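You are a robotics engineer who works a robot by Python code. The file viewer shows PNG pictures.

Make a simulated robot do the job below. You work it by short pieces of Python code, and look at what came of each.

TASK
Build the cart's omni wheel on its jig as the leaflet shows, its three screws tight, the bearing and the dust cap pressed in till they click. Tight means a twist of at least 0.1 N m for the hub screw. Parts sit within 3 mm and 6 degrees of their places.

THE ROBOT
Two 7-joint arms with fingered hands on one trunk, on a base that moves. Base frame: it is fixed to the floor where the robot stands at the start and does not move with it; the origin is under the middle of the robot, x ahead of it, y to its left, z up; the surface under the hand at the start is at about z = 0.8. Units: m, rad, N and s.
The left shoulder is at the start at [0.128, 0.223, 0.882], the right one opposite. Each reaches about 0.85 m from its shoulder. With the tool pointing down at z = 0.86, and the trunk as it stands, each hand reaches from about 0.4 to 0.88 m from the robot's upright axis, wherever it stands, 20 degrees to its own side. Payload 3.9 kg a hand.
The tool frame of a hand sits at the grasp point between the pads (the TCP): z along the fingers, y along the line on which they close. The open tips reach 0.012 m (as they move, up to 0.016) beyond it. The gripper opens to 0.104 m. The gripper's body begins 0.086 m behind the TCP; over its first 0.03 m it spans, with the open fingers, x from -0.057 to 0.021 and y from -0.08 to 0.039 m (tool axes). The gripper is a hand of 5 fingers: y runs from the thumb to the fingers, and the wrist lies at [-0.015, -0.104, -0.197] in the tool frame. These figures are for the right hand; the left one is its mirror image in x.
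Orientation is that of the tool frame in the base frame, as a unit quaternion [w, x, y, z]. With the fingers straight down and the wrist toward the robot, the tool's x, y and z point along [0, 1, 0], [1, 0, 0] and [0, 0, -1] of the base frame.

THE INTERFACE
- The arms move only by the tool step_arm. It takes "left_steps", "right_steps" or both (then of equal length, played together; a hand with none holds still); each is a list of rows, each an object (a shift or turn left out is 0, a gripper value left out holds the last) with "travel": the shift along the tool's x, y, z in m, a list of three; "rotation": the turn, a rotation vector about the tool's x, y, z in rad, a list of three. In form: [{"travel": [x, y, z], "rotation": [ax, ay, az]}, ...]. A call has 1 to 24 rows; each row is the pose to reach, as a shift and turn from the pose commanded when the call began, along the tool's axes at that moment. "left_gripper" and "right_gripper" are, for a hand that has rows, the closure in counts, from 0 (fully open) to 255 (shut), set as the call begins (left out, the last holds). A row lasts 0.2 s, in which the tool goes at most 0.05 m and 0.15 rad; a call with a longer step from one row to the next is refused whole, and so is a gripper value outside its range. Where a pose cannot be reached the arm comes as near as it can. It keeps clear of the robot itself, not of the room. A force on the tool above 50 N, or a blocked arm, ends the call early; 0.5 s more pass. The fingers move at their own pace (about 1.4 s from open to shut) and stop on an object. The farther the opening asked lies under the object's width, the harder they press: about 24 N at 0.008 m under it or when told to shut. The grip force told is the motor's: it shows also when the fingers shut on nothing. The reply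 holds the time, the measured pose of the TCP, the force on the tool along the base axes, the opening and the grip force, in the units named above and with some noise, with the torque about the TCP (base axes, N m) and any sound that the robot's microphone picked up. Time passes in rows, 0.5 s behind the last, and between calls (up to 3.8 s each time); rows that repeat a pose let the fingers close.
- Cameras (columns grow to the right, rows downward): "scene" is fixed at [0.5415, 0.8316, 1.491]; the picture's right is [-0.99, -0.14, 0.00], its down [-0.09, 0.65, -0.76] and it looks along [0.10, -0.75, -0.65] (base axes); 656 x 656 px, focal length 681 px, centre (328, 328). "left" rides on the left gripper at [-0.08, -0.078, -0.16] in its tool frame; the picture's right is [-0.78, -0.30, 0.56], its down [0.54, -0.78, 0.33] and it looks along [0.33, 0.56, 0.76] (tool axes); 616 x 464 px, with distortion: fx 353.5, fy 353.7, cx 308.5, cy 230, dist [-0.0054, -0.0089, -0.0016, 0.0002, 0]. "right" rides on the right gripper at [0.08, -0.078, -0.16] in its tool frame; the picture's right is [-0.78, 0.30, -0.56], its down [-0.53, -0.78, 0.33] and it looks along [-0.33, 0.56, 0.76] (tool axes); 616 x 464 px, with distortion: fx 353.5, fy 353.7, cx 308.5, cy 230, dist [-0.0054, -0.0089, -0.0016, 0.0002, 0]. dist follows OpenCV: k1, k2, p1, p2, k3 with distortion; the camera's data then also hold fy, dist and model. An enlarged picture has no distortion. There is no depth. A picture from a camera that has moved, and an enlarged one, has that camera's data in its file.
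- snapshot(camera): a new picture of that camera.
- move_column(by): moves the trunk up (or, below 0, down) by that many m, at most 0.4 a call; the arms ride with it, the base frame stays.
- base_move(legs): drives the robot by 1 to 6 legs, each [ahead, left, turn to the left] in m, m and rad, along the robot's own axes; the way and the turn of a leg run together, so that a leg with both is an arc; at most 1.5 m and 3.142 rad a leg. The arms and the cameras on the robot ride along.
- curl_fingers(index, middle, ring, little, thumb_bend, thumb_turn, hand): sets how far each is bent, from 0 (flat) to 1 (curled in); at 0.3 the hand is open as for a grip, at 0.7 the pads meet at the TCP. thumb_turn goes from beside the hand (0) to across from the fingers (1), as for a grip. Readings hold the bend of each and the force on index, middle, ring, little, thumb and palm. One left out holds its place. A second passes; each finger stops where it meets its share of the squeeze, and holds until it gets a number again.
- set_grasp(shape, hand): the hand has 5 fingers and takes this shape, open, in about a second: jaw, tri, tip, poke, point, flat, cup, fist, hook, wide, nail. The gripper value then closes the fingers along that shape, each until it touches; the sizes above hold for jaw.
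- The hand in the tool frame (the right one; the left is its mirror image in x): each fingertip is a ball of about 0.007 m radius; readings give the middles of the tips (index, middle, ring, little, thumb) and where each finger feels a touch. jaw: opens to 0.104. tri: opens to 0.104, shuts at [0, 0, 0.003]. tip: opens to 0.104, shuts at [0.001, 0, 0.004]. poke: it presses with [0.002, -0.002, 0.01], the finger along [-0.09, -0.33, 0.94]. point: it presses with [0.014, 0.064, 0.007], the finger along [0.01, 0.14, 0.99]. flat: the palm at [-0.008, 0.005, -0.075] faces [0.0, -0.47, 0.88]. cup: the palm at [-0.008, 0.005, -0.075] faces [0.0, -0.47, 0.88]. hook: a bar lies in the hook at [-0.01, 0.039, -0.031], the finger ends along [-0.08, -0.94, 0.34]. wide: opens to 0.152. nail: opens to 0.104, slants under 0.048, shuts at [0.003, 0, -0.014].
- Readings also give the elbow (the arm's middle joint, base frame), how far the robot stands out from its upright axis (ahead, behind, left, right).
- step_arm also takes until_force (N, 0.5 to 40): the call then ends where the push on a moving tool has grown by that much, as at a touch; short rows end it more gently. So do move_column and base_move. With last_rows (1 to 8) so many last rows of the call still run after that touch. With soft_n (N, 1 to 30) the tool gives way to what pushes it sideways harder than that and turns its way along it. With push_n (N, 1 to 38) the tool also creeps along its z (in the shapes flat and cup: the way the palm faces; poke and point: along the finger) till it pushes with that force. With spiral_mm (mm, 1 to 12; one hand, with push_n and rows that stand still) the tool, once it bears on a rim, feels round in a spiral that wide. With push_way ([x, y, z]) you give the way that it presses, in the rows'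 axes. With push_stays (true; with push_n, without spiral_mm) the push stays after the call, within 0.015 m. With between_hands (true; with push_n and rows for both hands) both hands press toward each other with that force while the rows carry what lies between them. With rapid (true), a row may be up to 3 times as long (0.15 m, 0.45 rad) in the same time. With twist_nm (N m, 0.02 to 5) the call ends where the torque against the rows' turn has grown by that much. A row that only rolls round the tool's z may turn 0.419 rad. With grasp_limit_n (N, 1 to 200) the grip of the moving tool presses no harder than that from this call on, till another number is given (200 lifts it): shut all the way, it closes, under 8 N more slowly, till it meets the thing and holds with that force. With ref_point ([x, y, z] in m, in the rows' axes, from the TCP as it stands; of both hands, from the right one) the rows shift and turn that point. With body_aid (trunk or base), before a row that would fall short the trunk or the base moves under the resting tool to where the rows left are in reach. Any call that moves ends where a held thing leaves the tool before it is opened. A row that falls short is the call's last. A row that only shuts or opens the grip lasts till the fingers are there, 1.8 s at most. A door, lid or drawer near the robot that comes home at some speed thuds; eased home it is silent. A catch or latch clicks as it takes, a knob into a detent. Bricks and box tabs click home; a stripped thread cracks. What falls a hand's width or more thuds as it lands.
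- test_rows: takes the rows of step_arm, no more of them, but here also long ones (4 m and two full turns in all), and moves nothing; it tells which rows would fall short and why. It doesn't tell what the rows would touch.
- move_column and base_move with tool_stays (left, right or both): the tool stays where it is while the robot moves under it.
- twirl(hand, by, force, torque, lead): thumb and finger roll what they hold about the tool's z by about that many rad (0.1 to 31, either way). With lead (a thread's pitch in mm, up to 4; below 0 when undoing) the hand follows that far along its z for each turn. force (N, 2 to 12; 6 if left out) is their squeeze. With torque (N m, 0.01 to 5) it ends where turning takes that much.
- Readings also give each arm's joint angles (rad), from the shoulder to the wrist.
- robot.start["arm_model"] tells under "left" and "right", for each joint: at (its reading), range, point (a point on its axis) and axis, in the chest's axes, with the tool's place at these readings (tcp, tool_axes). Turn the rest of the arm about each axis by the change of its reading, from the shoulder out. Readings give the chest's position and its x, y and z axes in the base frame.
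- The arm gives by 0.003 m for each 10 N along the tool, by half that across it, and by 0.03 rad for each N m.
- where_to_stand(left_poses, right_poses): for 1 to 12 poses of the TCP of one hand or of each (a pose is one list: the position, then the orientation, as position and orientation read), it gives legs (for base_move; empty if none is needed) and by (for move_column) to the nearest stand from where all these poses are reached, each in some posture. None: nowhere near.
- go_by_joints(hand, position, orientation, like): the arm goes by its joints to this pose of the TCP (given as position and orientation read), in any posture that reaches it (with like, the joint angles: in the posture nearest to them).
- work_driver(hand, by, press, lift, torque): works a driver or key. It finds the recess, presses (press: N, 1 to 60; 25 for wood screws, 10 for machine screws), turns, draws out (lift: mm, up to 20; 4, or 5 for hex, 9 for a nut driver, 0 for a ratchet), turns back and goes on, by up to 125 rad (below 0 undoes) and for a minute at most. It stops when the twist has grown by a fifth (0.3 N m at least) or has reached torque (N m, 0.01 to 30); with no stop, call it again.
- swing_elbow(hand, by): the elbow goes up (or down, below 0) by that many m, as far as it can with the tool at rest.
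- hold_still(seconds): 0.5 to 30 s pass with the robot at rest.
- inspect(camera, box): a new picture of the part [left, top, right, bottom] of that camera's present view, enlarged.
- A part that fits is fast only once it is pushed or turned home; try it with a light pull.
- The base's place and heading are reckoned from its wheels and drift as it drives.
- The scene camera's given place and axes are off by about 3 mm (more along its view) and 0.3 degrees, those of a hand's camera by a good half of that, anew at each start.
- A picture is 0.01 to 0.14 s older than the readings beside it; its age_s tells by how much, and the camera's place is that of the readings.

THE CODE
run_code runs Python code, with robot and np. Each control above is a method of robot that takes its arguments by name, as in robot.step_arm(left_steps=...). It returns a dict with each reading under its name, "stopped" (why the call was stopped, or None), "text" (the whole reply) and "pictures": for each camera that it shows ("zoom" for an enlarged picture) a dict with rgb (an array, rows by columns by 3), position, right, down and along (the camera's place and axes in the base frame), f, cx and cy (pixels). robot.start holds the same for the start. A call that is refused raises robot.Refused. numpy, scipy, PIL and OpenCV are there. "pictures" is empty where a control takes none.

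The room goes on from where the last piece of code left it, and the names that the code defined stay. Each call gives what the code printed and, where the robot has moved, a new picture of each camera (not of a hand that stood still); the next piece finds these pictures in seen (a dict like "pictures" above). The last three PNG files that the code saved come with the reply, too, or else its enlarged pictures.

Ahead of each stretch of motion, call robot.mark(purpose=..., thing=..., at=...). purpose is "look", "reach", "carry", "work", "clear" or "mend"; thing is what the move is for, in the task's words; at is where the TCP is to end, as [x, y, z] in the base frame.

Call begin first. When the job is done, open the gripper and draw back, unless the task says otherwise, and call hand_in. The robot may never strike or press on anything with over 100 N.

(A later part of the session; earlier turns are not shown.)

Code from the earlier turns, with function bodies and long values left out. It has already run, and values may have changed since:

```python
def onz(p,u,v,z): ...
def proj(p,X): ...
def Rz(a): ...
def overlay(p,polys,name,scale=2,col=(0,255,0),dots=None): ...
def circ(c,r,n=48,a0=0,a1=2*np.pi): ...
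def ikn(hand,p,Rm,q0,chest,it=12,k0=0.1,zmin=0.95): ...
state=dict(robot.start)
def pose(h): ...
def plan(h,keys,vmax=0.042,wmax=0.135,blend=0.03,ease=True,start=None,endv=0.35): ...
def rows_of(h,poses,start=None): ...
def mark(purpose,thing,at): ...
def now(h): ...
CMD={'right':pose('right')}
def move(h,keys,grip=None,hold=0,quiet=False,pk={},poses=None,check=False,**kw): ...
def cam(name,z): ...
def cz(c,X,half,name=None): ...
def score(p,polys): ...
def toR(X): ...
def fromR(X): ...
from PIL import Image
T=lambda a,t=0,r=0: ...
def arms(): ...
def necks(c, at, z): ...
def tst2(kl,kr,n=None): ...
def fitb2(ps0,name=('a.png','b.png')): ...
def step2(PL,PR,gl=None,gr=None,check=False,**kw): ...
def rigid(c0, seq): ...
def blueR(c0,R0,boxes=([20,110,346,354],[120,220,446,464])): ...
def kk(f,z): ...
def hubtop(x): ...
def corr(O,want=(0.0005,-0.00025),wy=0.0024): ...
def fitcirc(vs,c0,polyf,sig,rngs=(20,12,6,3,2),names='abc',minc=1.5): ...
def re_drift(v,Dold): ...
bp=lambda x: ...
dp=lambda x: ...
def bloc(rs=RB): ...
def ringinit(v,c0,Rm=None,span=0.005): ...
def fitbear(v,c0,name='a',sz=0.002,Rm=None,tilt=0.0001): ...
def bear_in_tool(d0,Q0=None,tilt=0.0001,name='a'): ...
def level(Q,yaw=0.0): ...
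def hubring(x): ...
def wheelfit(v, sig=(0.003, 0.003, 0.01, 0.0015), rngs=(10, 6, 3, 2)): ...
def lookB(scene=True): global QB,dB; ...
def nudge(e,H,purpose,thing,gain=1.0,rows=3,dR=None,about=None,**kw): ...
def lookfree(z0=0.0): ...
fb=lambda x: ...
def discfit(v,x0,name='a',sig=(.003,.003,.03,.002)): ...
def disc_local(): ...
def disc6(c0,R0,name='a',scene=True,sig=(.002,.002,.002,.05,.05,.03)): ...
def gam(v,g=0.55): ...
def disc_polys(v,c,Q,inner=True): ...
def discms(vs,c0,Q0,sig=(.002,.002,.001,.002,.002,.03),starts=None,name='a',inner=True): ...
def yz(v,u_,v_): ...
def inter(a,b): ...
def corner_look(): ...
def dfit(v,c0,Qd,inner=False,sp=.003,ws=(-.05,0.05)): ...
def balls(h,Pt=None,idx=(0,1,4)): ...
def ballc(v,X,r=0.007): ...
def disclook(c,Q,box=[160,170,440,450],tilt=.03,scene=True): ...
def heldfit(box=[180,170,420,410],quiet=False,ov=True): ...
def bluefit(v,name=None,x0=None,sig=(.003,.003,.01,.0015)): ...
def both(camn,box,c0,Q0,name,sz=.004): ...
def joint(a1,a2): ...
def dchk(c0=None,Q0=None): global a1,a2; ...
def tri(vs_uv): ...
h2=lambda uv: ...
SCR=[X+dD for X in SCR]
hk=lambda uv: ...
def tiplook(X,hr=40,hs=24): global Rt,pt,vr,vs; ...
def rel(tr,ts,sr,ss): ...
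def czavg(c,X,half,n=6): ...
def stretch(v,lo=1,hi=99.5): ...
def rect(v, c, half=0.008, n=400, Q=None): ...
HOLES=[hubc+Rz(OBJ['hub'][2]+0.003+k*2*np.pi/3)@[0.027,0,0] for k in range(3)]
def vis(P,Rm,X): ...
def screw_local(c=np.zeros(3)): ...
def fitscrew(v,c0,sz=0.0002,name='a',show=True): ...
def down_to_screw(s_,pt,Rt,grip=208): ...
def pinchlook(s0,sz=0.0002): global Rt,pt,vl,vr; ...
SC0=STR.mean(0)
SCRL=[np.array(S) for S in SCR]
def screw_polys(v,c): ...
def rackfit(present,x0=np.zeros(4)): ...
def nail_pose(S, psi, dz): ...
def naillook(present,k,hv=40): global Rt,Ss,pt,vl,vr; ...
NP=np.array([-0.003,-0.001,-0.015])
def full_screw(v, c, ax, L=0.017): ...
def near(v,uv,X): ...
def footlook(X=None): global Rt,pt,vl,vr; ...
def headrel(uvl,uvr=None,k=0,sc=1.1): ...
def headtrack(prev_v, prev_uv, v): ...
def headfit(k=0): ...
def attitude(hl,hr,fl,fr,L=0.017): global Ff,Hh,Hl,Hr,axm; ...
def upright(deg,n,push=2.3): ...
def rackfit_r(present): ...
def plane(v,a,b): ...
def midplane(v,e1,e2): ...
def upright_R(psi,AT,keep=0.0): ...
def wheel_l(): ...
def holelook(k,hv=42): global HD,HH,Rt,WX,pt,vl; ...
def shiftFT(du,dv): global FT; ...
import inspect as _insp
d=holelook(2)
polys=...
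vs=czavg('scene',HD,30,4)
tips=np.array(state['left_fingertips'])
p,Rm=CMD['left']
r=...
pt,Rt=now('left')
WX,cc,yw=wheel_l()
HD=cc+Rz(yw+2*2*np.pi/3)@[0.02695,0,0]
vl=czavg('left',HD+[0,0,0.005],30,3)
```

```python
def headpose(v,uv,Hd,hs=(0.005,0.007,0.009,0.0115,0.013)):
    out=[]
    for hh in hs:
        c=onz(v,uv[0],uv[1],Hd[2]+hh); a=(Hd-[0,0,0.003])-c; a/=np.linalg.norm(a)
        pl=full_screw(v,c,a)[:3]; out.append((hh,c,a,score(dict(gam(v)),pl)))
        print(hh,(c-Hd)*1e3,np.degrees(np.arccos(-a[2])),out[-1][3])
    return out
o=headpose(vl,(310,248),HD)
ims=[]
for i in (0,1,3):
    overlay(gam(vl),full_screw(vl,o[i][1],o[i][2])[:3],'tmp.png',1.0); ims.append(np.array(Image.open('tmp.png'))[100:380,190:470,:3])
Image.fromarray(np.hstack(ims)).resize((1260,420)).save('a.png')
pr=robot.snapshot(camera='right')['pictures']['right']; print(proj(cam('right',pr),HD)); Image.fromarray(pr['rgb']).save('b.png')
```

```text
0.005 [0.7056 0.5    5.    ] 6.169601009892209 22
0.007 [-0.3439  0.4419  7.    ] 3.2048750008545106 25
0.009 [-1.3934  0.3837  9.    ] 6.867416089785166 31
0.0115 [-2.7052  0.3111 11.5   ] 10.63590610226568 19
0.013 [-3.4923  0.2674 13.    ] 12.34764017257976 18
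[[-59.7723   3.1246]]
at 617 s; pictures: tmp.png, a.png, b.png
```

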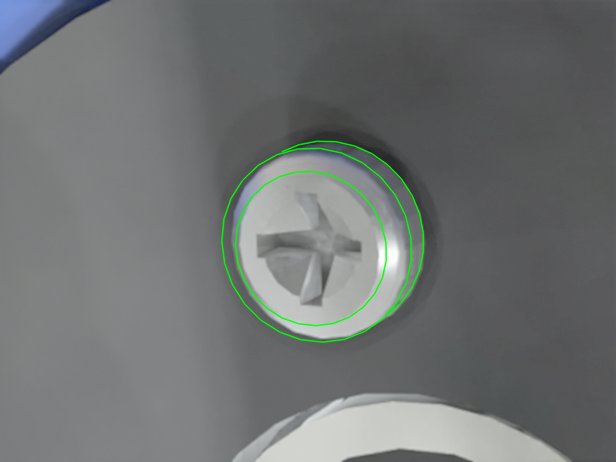

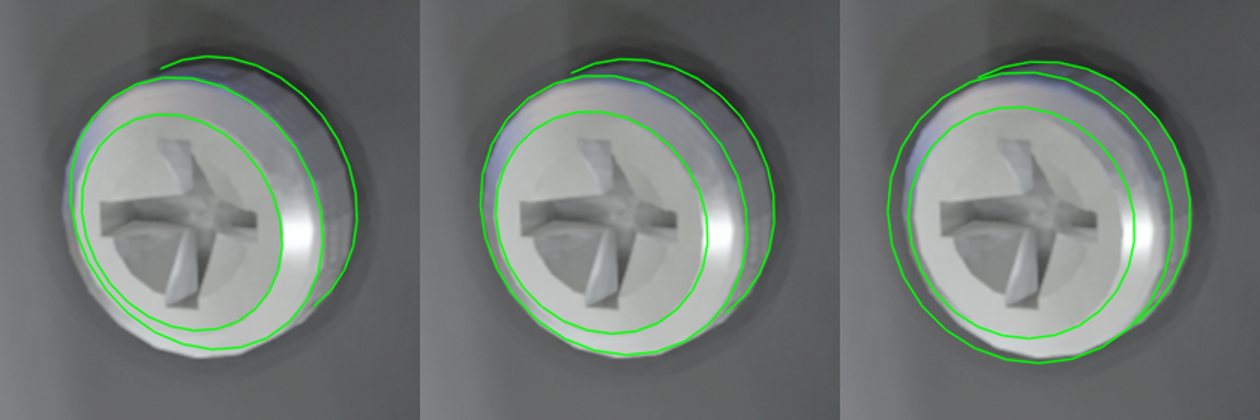

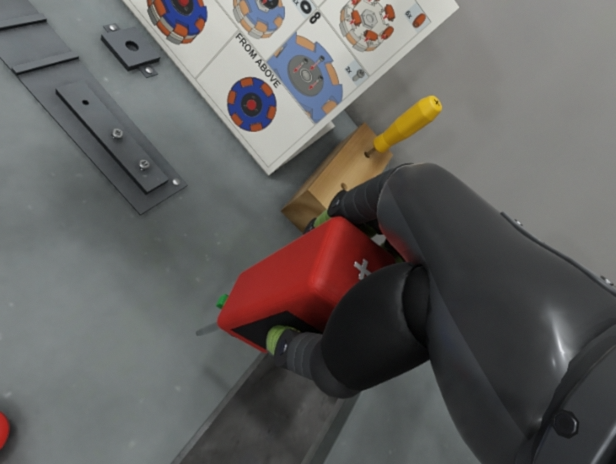

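```python
print(state['left_fingertips'], NP, SCR, SCRL, SC0)
p,Rm=CMD['left']
for psi in (-50,-55,-60,-65):
    P2,R2=nail_pose(np.array(SCR[2]),psi,0.022)
    keys=[(fromR([0.39,0.04,0.95]),T(psi-3)),(P2+[0,0,0.05],R2),(P2,R2)]
    ps=plan('left',keys,start=CMD['left']); print(psi,len(ps),robot.test_rows(left_steps=rows_of('left',ps,CMD['left']))['text'][:200])
arms(); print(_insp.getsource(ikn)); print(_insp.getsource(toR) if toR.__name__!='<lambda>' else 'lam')
```

```text
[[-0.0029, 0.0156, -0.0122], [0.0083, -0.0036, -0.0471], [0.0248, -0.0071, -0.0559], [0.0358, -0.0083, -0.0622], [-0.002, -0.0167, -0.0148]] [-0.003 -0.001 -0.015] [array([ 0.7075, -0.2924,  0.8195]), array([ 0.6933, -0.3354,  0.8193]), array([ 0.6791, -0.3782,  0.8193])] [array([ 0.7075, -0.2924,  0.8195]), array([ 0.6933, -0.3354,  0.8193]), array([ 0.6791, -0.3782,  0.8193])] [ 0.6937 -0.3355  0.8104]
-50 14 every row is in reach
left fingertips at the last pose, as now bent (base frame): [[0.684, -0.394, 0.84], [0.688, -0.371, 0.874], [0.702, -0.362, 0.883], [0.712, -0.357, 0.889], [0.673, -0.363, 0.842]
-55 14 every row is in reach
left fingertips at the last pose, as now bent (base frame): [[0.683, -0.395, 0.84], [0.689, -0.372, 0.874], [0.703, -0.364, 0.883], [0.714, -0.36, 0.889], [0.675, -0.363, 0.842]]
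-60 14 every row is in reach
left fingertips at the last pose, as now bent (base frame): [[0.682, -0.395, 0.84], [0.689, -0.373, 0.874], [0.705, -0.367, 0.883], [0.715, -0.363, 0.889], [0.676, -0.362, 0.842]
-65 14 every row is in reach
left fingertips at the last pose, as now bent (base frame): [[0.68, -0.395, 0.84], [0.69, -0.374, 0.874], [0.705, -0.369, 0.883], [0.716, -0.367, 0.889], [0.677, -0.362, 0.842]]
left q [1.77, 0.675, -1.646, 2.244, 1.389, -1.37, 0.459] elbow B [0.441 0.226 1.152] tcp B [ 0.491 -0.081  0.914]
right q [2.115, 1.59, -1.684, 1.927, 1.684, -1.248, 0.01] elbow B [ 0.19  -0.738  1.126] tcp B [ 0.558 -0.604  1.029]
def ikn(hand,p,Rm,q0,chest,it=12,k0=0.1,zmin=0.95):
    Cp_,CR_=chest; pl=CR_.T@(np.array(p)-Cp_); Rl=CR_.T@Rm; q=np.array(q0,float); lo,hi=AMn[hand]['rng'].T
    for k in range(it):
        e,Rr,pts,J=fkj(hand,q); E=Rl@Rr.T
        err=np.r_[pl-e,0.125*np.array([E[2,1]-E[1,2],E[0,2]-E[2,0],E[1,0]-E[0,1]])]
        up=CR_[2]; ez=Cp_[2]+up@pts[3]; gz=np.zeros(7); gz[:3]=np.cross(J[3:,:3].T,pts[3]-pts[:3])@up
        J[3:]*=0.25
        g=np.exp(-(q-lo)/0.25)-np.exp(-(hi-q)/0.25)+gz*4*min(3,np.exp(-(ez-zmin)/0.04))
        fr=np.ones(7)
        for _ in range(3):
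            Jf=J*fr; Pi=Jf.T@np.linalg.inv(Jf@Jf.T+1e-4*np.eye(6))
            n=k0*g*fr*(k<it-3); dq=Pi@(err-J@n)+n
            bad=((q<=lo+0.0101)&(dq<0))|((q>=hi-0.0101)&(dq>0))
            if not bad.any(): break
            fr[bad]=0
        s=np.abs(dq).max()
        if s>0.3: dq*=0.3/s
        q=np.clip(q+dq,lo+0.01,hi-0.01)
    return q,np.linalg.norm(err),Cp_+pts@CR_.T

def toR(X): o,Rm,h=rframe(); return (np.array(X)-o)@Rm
at 617 s; pictures: scene
```

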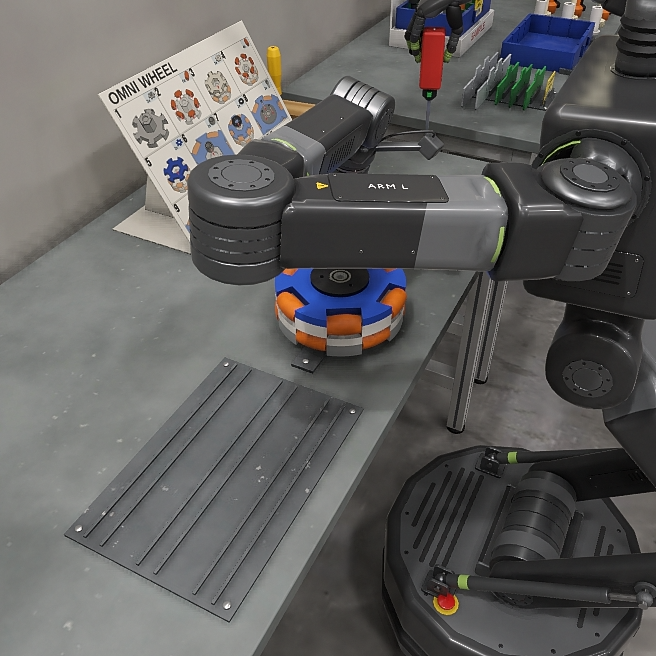

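```python
NP=np.array([-0.003,-0.001,-0.0145])
PSI=-60
P2,R2=nail_pose(np.array(SCR[2]),PSI,0.020)
mark('reach','second screw in the rack',nail_pose(np.array(SCR[2]),PSI,0.006)[0])
r=move('left',[(fromR([0.39,0.04,0.95]),T(PSI-3)),(P2+[0,0,0.045],R2),(P2,R2)],grip=212,check=True)
arms()
naillook([1,2],2); dd=headfit(2)
```

```text
t=620.0 stop= p=[ 0.6797 -0.379   0.8253] F=[-0.2, 0.3, -0.4] T=[0.01, -0.02, -0.01] w=0.0171 gf=0.0 ff=[0.1, 0.0, 0.1, 0.1, 0.0, 0.0]
   | right_touch: [[0.0064, 0.0218, 0.0053], [-0.0101, 0.0208, 0.0046], -, -, [0.002, -0.0196, 0.0033]]
   | stops so far: 1
left q [1.447, -0.248, -1.595, 0.944, 1.271, -0.836, 0.209] elbow B [ 0.483 -0.06   1.057] tcp B [ 0.647 -0.435  0.825]
right q [2.117, 1.588, -1.682, 1.932, 1.682, -1.251, 0.017] elbow B [ 0.19  -0.738  1.126] tcp B [ 0.559 -0.603  1.029]
rack (230, array([-0.0018,  0.0002,  0.0012,  0.0052]))
hole axis at head-top height, from the balls (tool, mm) [ 1.026  -0.9051 20.7641] tips [-0.0029, 0.0156, -0.0122] [-0.002, -0.0167, -0.0148]
score 31 head from balls [ 1.8765 -1.0792 20.8335] lean [ 0.8505 -0.174   0.0694]
at 620 s; pictures: scene, left, c.png, b.png, a.png
```

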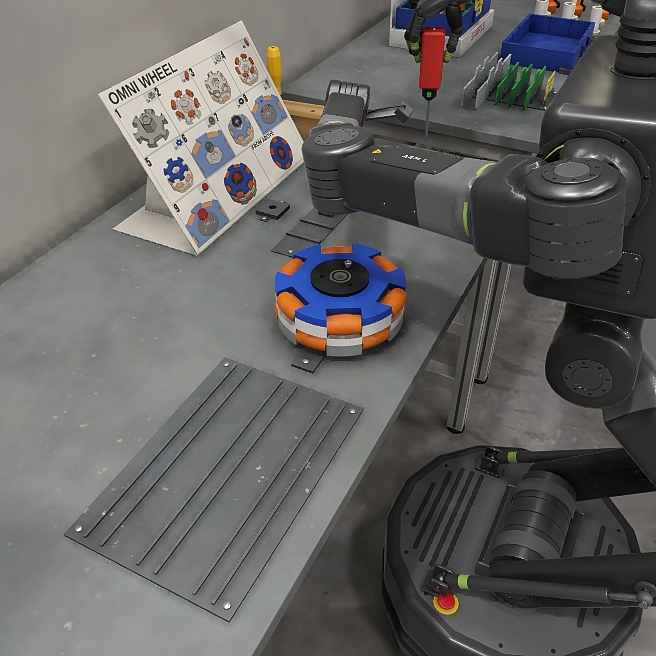

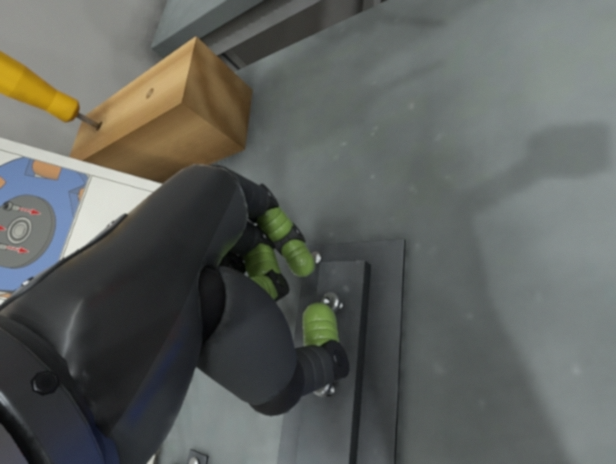

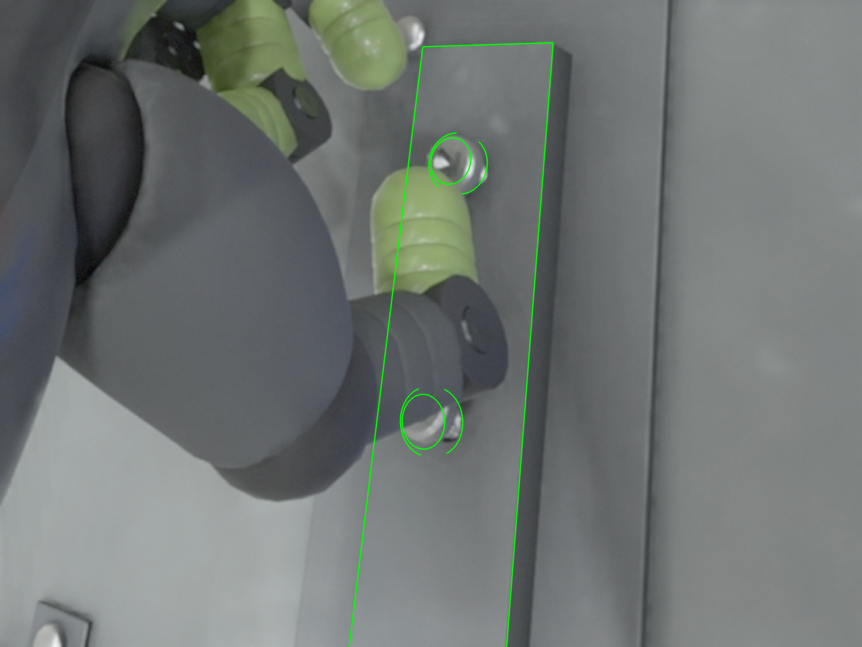

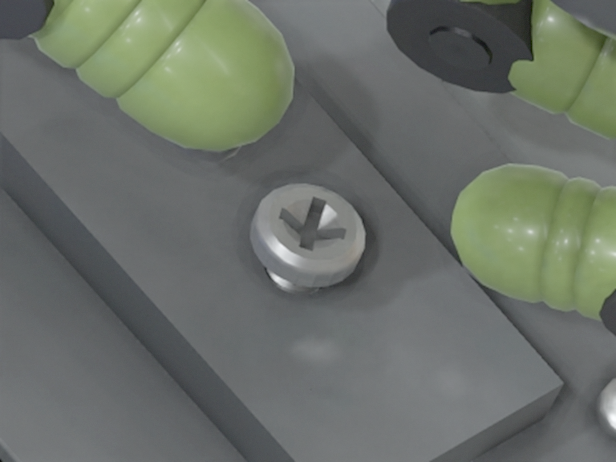

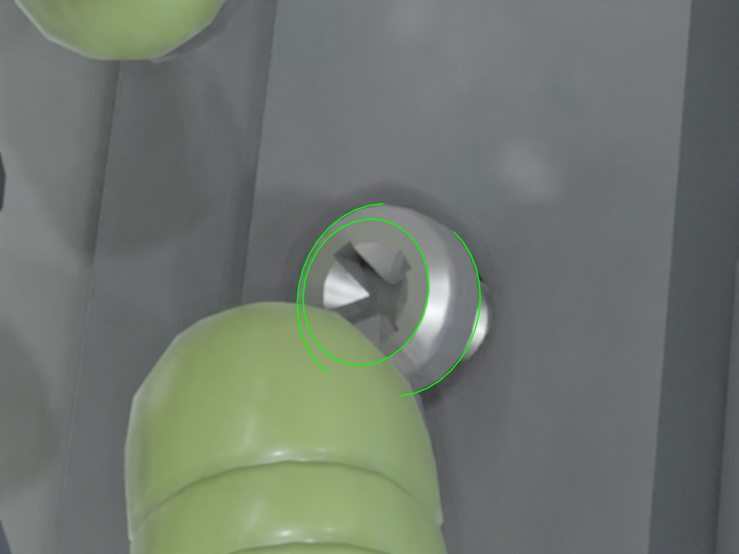

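```python
def sph(v,c,r=0.007,n=32):
    w=c-v['position']; w/=np.linalg.norm(w); e1=np.cross(w,[0,0,1.]); e1/=np.linalg.norm(e1); e2=np.cross(w,e1); a=np.linspace(0,2*np.pi,n)
    return c+r*(np.outer(np.cos(a),e1)+np.outer(np.sin(a),e2))
pt,Rt=now('left'); tips=np.array(state['left_fingertips'])[[0,4]]@Rt.T+pt
v1=cz('left',tips.mean(0),60); overlay(gam(v1),[sph(v1,c) for c in tips],'a.png',1.2)
v2=cz('right',tips.mean(0),36); overlay(gam(v2),[sph(v2,c) for c in tips]+screw_polys(v2,pt+Rt@(NP+dd)),'b.png',1.2)
vs=czavg('scene',HOLES[2],24,4); Image.fromarray(gam(vs)['rgb']).save('c.png')
```

```text
at 620 s; pictures: a.png, b.png, c.png
```

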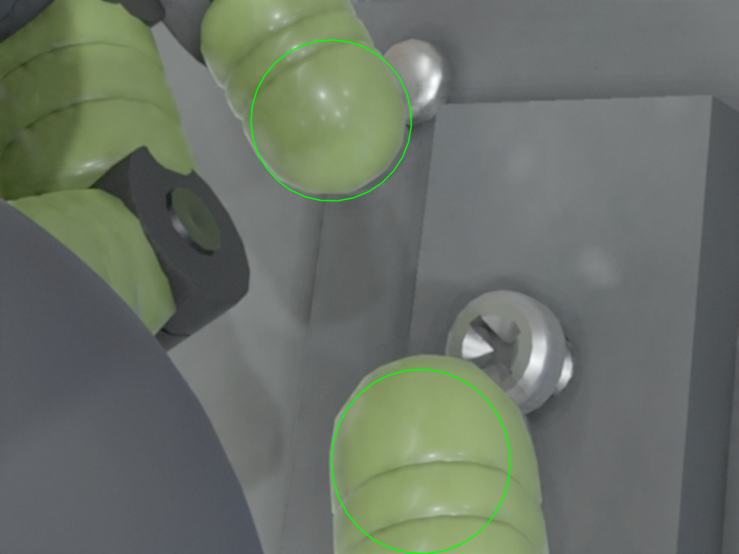

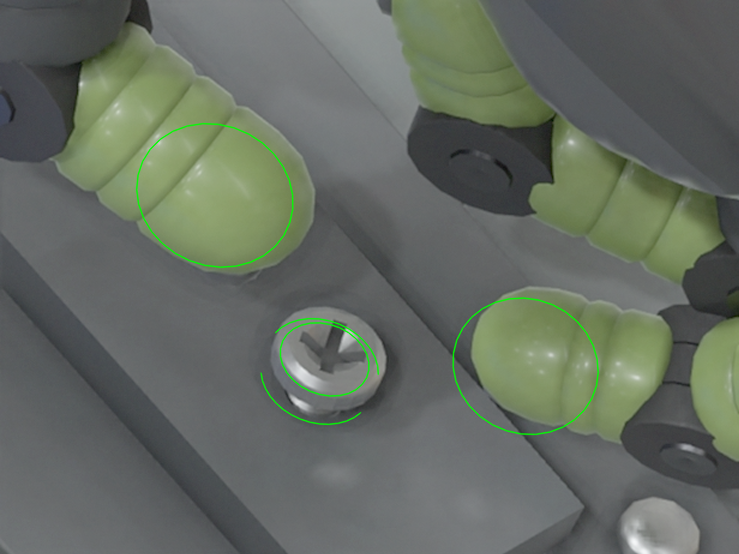

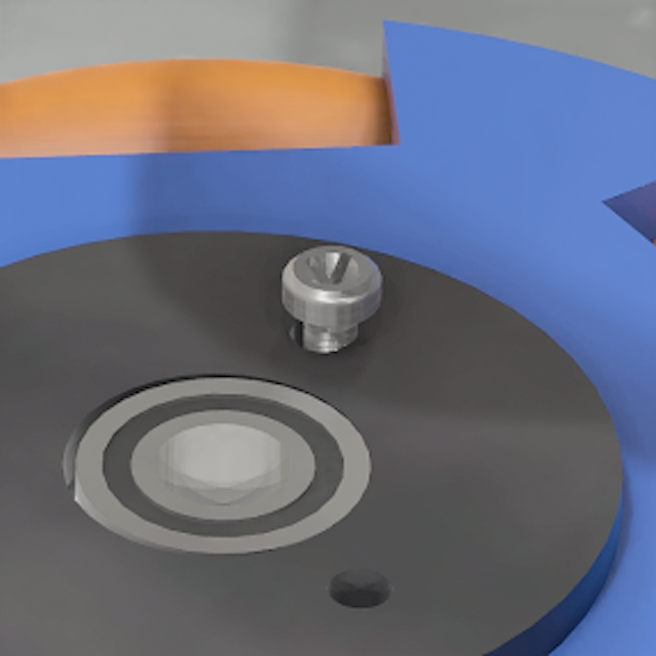

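```python
NP=np.array([-0.0035,-0.001,-0.0143])
p,Rm=CMD['left']; d=Rm@np.array([0.0020,-0.0008,0.0145])
r=move('left',None,poses=[(p+d*s,Rm) for s in (0.3,0.65,0.9,1.0)],until_force=3)
naillook([1,2],2); dd=headfit(2)
tips=np.array(state['left_fingertips'])[[0,4]]@Rt.T+pt
v2=cz('right',tips.mean(0),30); overlay(gam(v2),[sph(v2,c) for c in tips]+screw_polys(v2,pt+Rt@(NP+dd)),'b.png',1.2)
```

```text
t=621.2 stop= p=[ 0.6844 -0.3776  0.8099] F=[-0.8, 0.0, 0.4] T=[-0.04, -0.01, -0.01] w=0.0171 gf=0.2 ff=[0.0, 0.0, 0.0, 0.1, 0.0, 0.1]
   | right_touch: [[0.006, 0.022, 0.0054], [-0.0107, 0.0205, 0.0045], -, -, [0.001, -0.0199, 0.0027]]
   | stops so far: 1
rack (205, array([ 0.0004, -0.0019, -0.0029,  0.0048]))
hole axis at head-top height, from the balls (tool, mm) [-0.6465  0.6919  7.7029] tips [-0.0029, 0.0156, -0.0122] [-0.002, -0.0167, -0.0148]
score 31 head from balls [0.6981 0.307  7.5673] lean [ 1.3446 -0.3849 -0.1356]
at 621 s; pictures: scene, left, c.png, a.png, b.png
```

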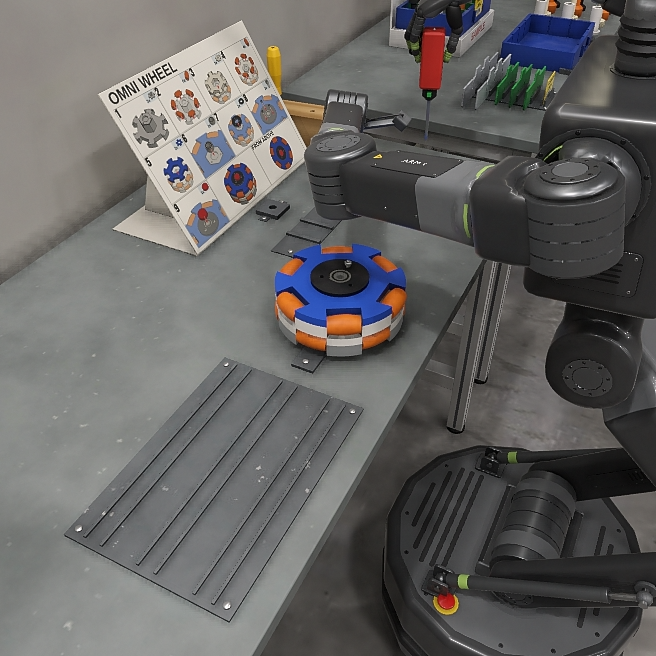

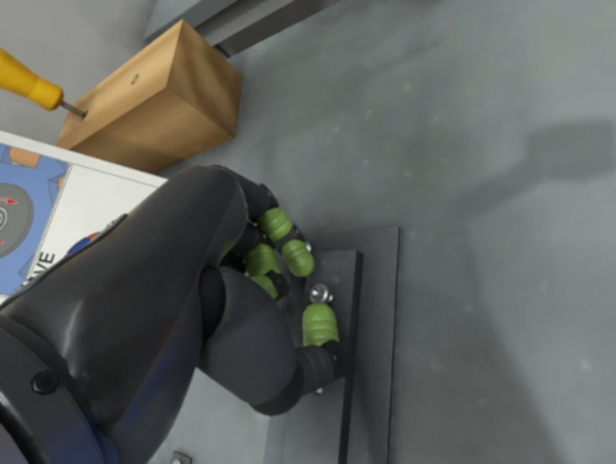

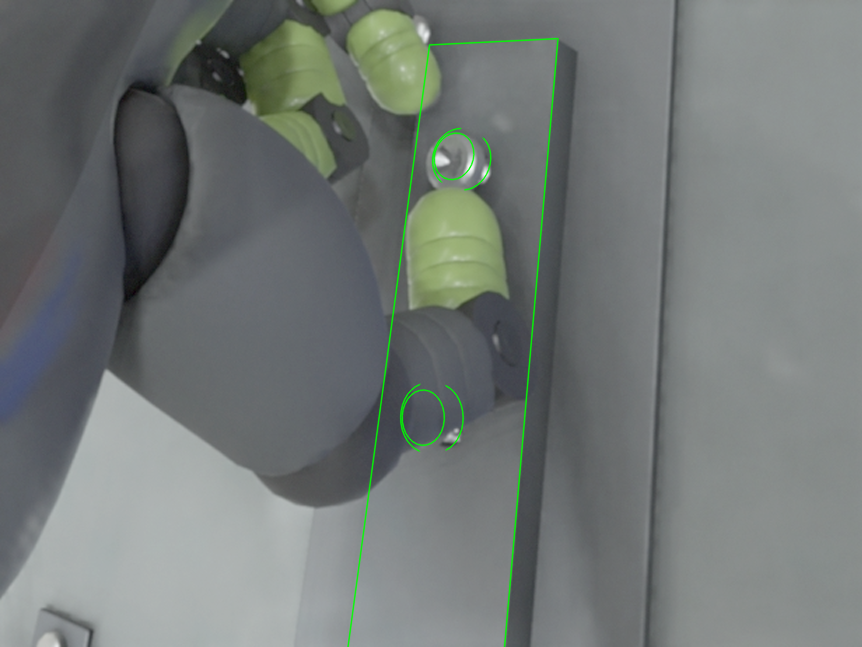

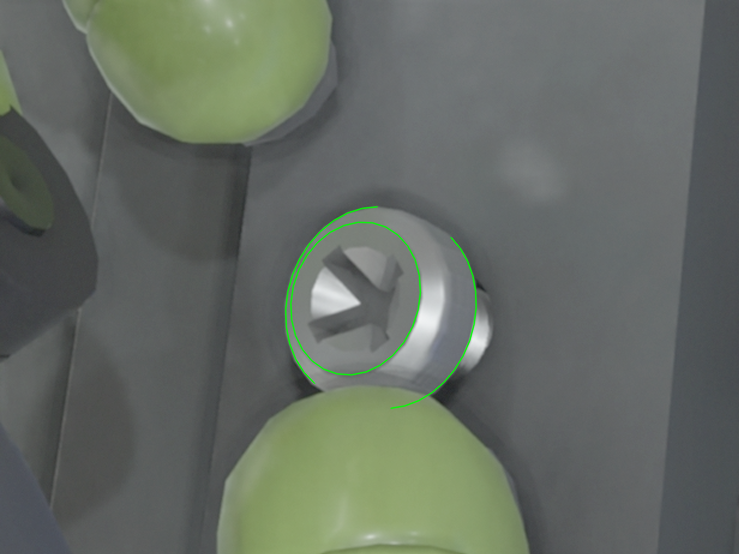

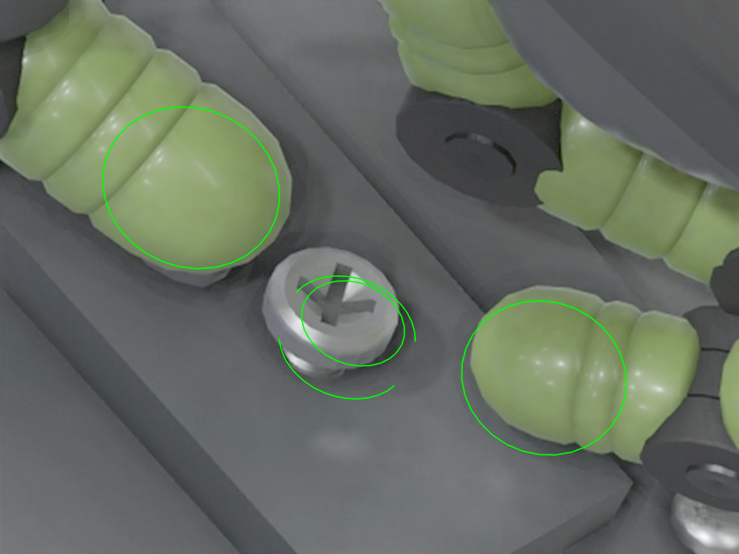

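```python
for off in ((8,-12),(12,-8),(5,-14),(0,0)):
    X,e_=tri([(vl,(356/1.2,299/1.2)),(v2,((337-off[0])/1.2,(292-off[1])/1.2))]); print(off,(Rt.T@(X-pt)-NP)*1e3,e_)
print(pt,pose('left')[0],CMD['left'][0])
```

```text
(8, -12) [-1.4339 -1.9771  3.0962] [0.13, 0.13]
(12, -8) [-1.8139 -2.385   2.2246] [0.17, 0.17]
(5, -14) [-1.1626 -1.7086  3.6407] [0.13, 0.13]
(0, 0) [-0.9807 -1.9349  2.5911] [0.77, 0.77]
[ 0.6839 -0.3797  0.8098] [ 0.6844 -0.3776  0.8099] [ 0.6841 -0.3774  0.8103]
at 621 s; pictures: none, as the robot has not moved
```

```python
p,Rm=CMD['left']
r=move('left',None,poses=[(p,Rm)]*4,grip=255,grasp_limit_n=4)
print(state['left_fingertips'][0],state['left_fingertips'][4],r.get('left_touch'))
pt,Rt=now('left'); X=pt+Rt@(NP+[0,0,0.007]); vl=cz('left',X,40); vr=cz('right',X,26)
Image.fromarray(gam(vl)['rgb']).save('a.png'); Image.fromarray(gam(vr)['rgb']).save('b.png')
```

```text
t=622.8 stop= p=[ 0.683  -0.3775  0.8095] F=[1.3, -0.3, 1.8] T=[-0.02, 0.03, 0.0] w=0.0048 gf=4.2 ff=[4.4, 0.0, 0.0, 0.0, 2.8, 0.0]
   | left_mean force: [0.39, 0.14, 0.78]
   | left_touch: [[-0.0051, 0.0026, -0.0094], -, -, -, [-0.0054, -0.0065, -0.0089]]
   | right_touch: [[0.0053, 0.0222, 0.0045], [-0.0099, 0.0205, 0.0047], -, -, [0.0007, -0.0198, 0.0022]]
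   | stops so far: 1
[-0.0039, 0.008, -0.0143] [-0.0023, -0.0115, -0.0153] [[-0.0051, 0.0026, -0.0094], None, None, None, [-0.0054, -0.0065, -0.0089]]
at 623 s; pictures: scene, left, a.png, b.png
```

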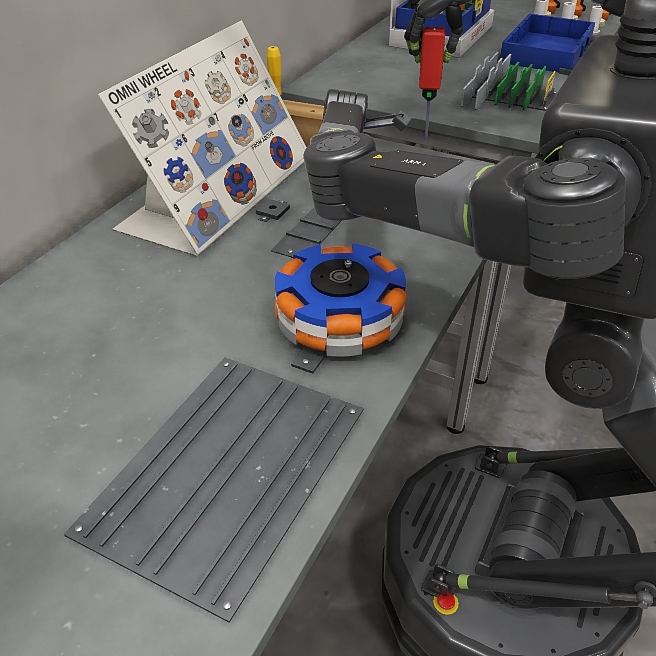

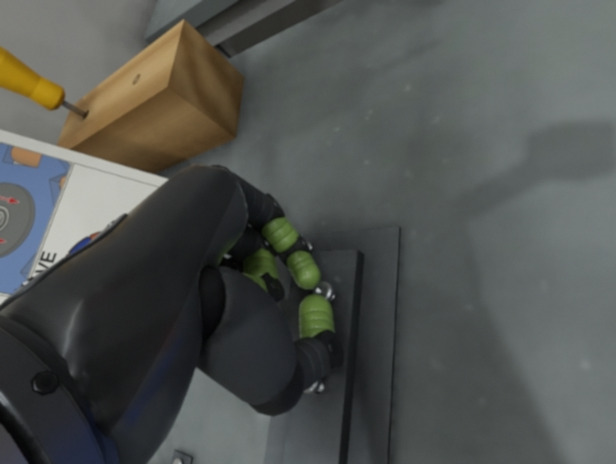

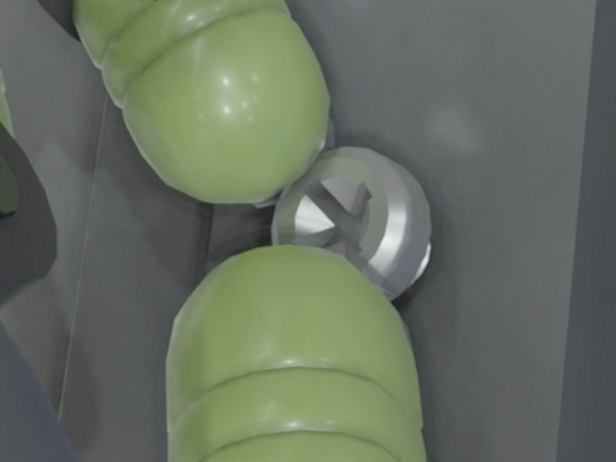

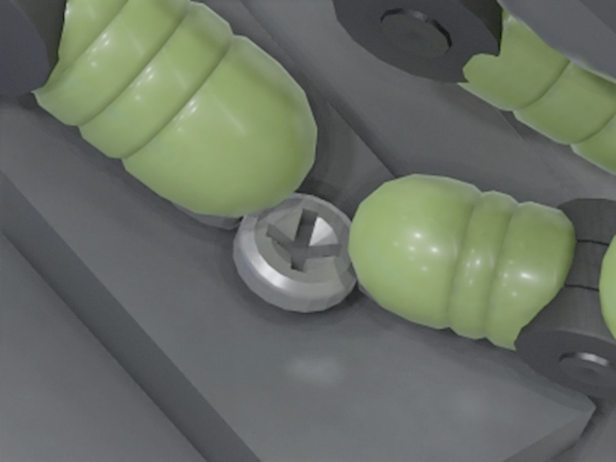

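```python
def griplook(hv=40,hr=26):
    global pt,Rt,vl,vr
    print(state['left_fingertips'][0],state['left_fingertips'][4],state.get('left_touch'))
    pt,Rt=now('left'); X=pt+Rt@(NP+[0,0,0.009]); vl=cz('left',X,hv); vr=cz('right',X,hr)
    Image.fromarray(gam(vl)['rgb']).save('a.png'); Image.fromarray(gam(vr)['rgb']).save('b.png')
p,Rm=CMD['left']; d=Rm@np.array([-0.0014,0,-0.0013])
r=move('left',None,poses=[(p+d*s,Rm) for s in (0.5,1,1,1)])
griplook()
```

```text
t=623.7 stop= p=[ 0.6818 -0.3775  0.8112] F=[1.7, -0.4, 0.1] T=[0.0, 0.03, 0.01] w=0.004 gf=4.1 ff=[4.1, 0.0, 0.0, 0.1, 2.4, 0.0]
   | left_mean force: [1.8, -0.77, 0.62]
   | left_touch: [[-0.0051, 0.0029, -0.0081], -, -, -, [-0.0062, -0.0078, -0.0075]]
   | right_touch: [[0.0063, 0.0214, 0.0045], [-0.0103, 0.0205, 0.0055], -, -, [0.001, -0.0192, 0.0022]]
   | stops so far: 1
[-0.004, 0.0079, -0.0132] [-0.0023, -0.0115, -0.0153] [[-0.0051, 0.0029, -0.0081], None, None, None, [-0.0062, -0.0078, -0.0075]]
at 624 s; pictures: scene, a.png, b.png
```

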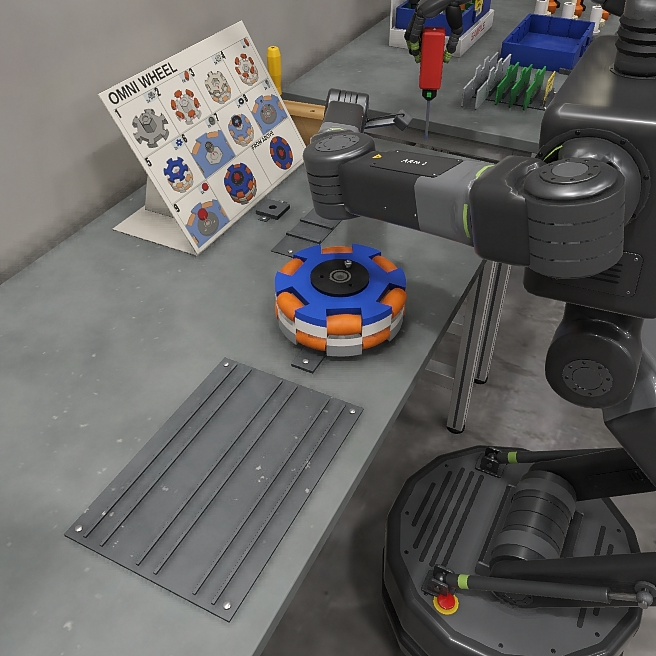

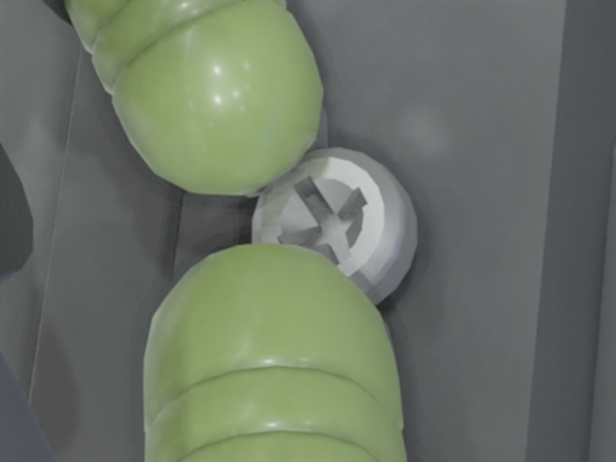

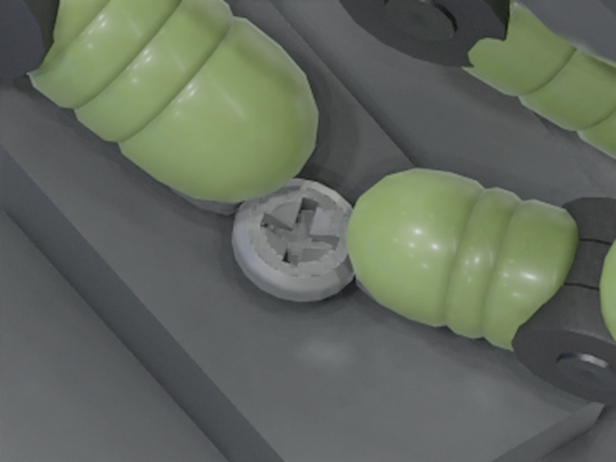

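```python
p,Rm=CMD['left']; d=Rm@np.array([-0.0020,0,0.0001])
r=move('left',None,poses=[(p+d*s,Rm) for s in (0.5,1,1,1)])
griplook()
```

```text
t=624.6 stop= p=[ 0.6811 -0.379   0.8121] F=[2.5, -0.4, -0.4] T=[0.01, -0.01, -0.04] w=0.004 gf=3.7 ff=[3.1, 0.0, 0.0, 0.1, 3.1, 0.0]
   | left_mean force: [2.56, 0.11, 0.03]
   | left_touch: [[-0.0051, 0.0025, -0.0082], -, -, -, [-0.0049, -0.0075, -0.0077]]
   | right_touch: [[0.0062, 0.0223, 0.0055], [-0.0097, 0.0211, 0.0051], -, -, [0.0013, -0.02, 0.0037]]
   | stops so far: 1
[-0.004, 0.0079, -0.0132] [-0.0023, -0.0115, -0.0153] [[-0.0051, 0.0025, -0.0082], None, None, None, [-0.0049, -0.0075, -0.0077]]
at 625 s; pictures: scene, a.png, b.png
```

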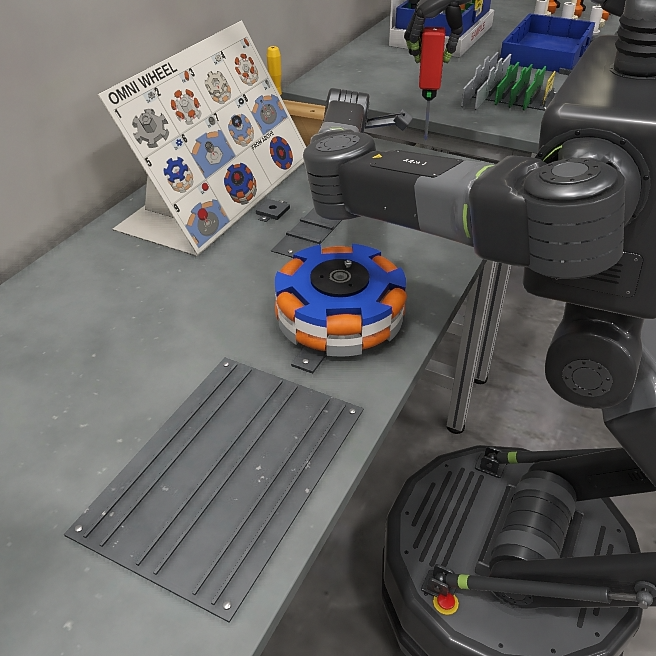

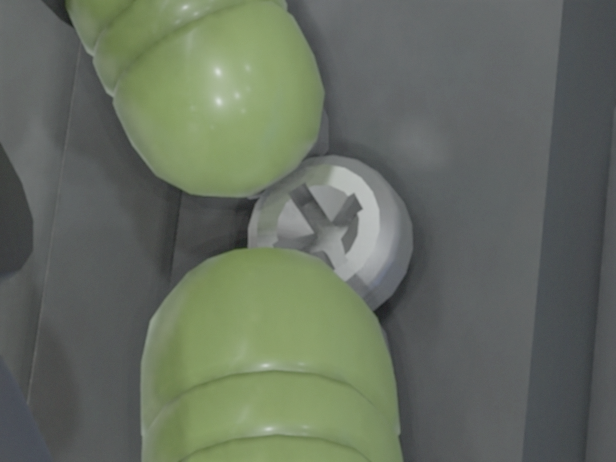

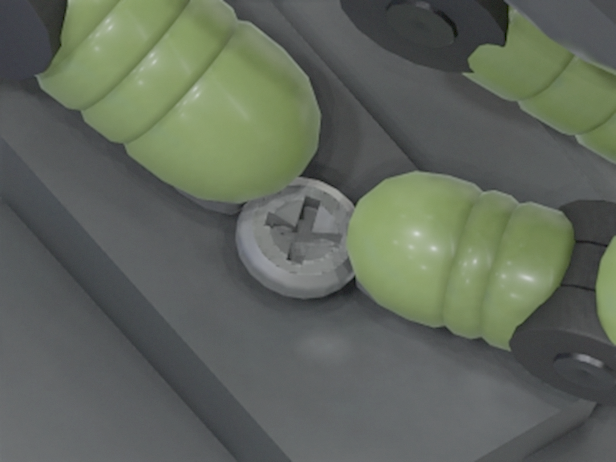

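```python
p,Rm=CMD['left']; d=Rm@np.array([0.0032,0,0.0])
r=move('left',None,poses=[(p+d*s,Rm) for s in (0.4,0.8,1,1,1)])
griplook()
```

```text
t=625.7 stop= p=[ 0.6812 -0.3782  0.8119] F=[0.0, -0.7, 0.9] T=[-0.01, 0.0, -0.02] w=0.004 gf=4.6 ff=[3.7, 0.0, 0.1, 0.0, 3.0, 0.0]
   | left_mean force: [0.05, -0.3, 1.04]
   | left_touch: [[-0.005, 0.0022, -0.0074], -, -, -, [-0.0043, -0.0075, -0.0081]]
   | right_touch: [[0.0061, 0.0223, 0.0047], [-0.0096, 0.0214, 0.0043], -, -, [0.0009, -0.0198, 0.0028]]
   | stops so far: 1
[-0.0043, 0.0071, -0.0136] [-0.0023, -0.0115, -0.0153] [[-0.005, 0.0022, -0.0074], None, None, None, [-0.0043, -0.0075, -0.0081]]
at 626 s; pictures: scene, a.png, b.png
```

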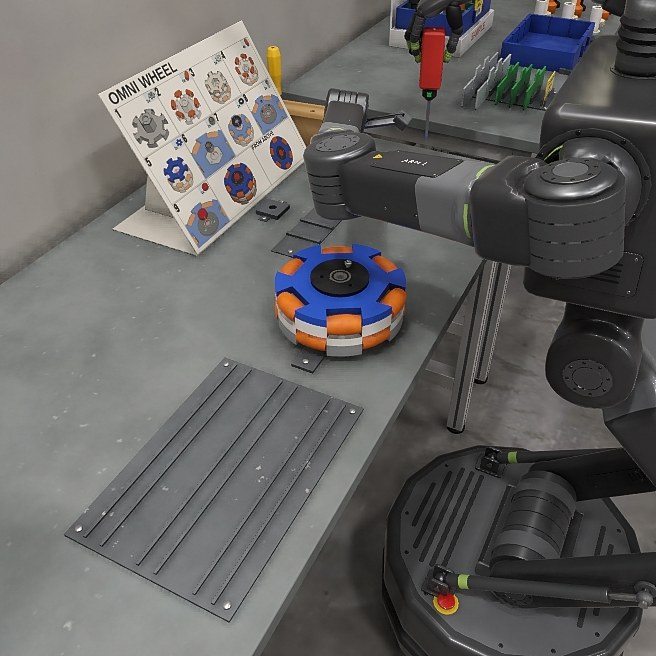

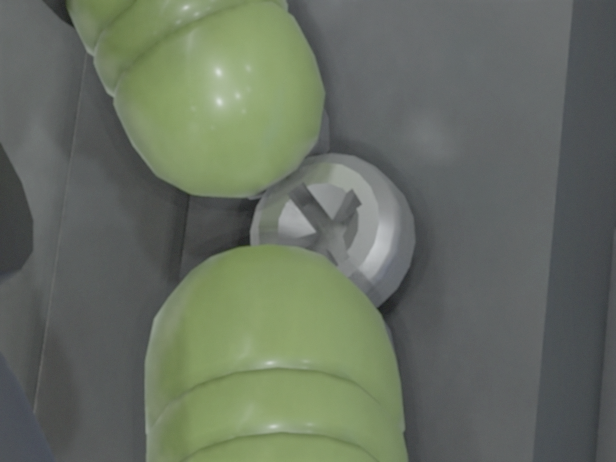

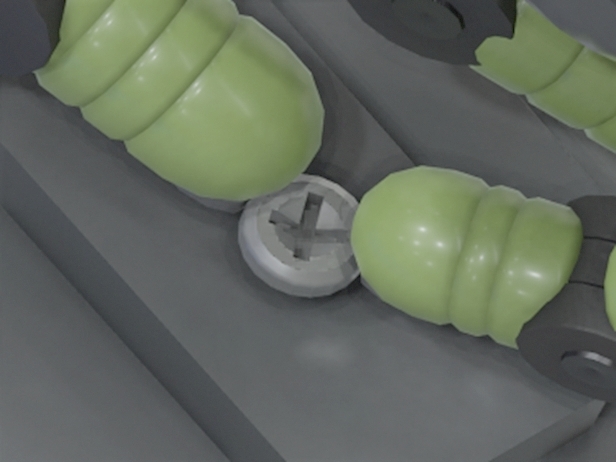

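```python
p,Rm=CMD['left']; d=Rm@np.array([0.0018,0,-0.0035])
mark('carry','second screw to its hole',HOLES[0]+[0,0,0.002])
r=move('left',None,poses=[(p+Rm@np.array(x)*1e-3,Rm) for x in ((1.0,0,-0.5),(1.7,0,-1.8),(1.8,0,-3.5),(1.8,0,-3.5),(1.8,0,-3.5))])
griplook()
```

```text
t=626.8 stop= p=[ 0.6847 -0.3786  0.816 ] F=[-0.1, 1.2, 0.1] T=[0.01, 0.01, 0.0] w=0.004 gf=4.7 ff=[3.0, 0.1, 0.0, 0.1, 3.2, 0.1]
   | left_mean force: [0.02, -0.37, -0.31]
   | left_touch: [[-0.0069, 0.0028, -0.0066], -, -, -, [-0.0049, -0.0088, -0.0089]]
   | right_touch: [[0.0056, 0.0217, 0.0045], [-0.0094, 0.0209, 0.0051], -, -, [-0.0001, -0.0195, 0.0037]]
   | stops so far: 1
[-0.0042, 0.006, -0.0145] [-0.0038, -0.0124, -0.0158] [[-0.0069, 0.0028, -0.0066], None, None, None, [-0.0049, -0.0088, -0.0089]]
at 627 s; pictures: scene, left, a.png, b.png
```

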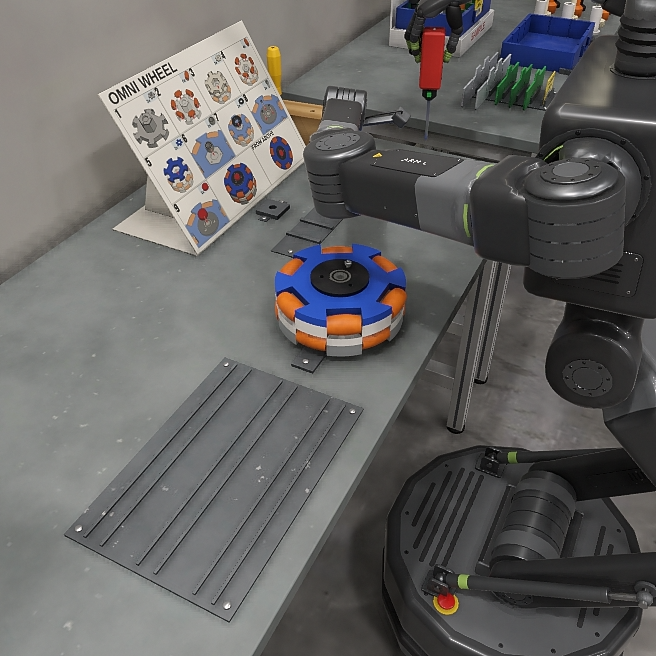

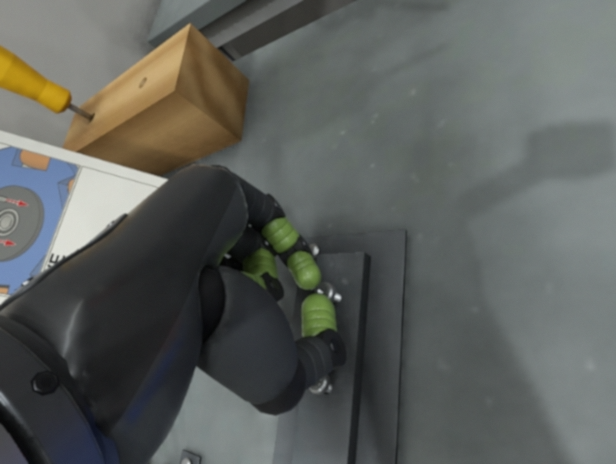

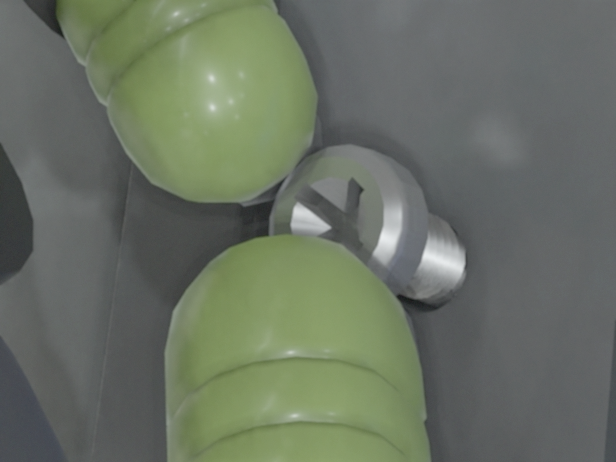

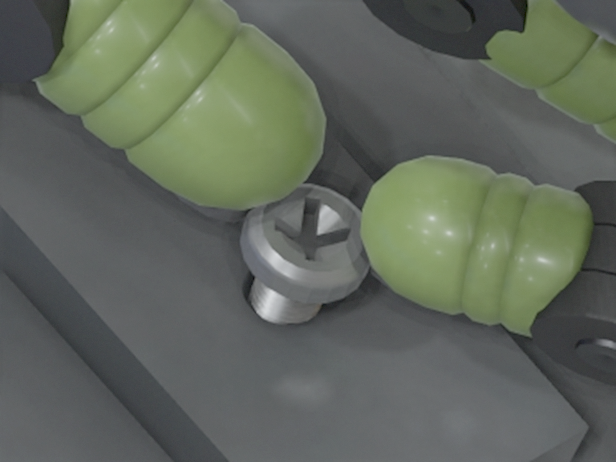

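```python
p,Rm=CMD['left']
r=move('left',None,poses=[(p+Rm@np.array(x)*1e-3,Rm) for x in ((-0.3,0,-3),(-0.5,0,-8),(-0.5,0,-15),(-0.5,0,-22),(-0.5,0,-26))])
print(state['left_fingertips'][0],state['left_fingertips'][4],state.get('left_touch'))
pt,Rt=now('left'); X=pt+Rt@(NP+[0,0,0.013]); vl=czavg('left',X,40,3); vr=czavg('right',X,26,3)
Image.fromarray(gam(vl)['rgb']).save('a.png'); Image.fromarray(gam(vr)['rgb']).save('b.png')
```

```text
t=628.1 stop= p=[ 0.6849 -0.3771  0.8414] F=[0.8, 0.0, -0.3] T=[0.01, -0.03, -0.01] w=0.0037 gf=4.0 ff=[3.0, 0.1, 0.0, 0.1, 3.1, 0.0]
   | left_touch: [[-0.0059, 0.003, -0.007], -, -, -, [-0.0064, -0.0078, -0.0072]]
   | right_touch: [[0.006, 0.0226, 0.0048], [-0.0099, 0.0208, 0.0049], -, -, [0.0015, -0.0207, 0.0034]]
   | stops so far: 1
[-0.0042, 0.006, -0.0145] [-0.0027, -0.0124, -0.0144] [[-0.0059, 0.003, -0.007], None, None, None, [-0.0064, -0.0078, -0.0072]]
at 628 s; pictures: scene, left, a.png, b.png
```

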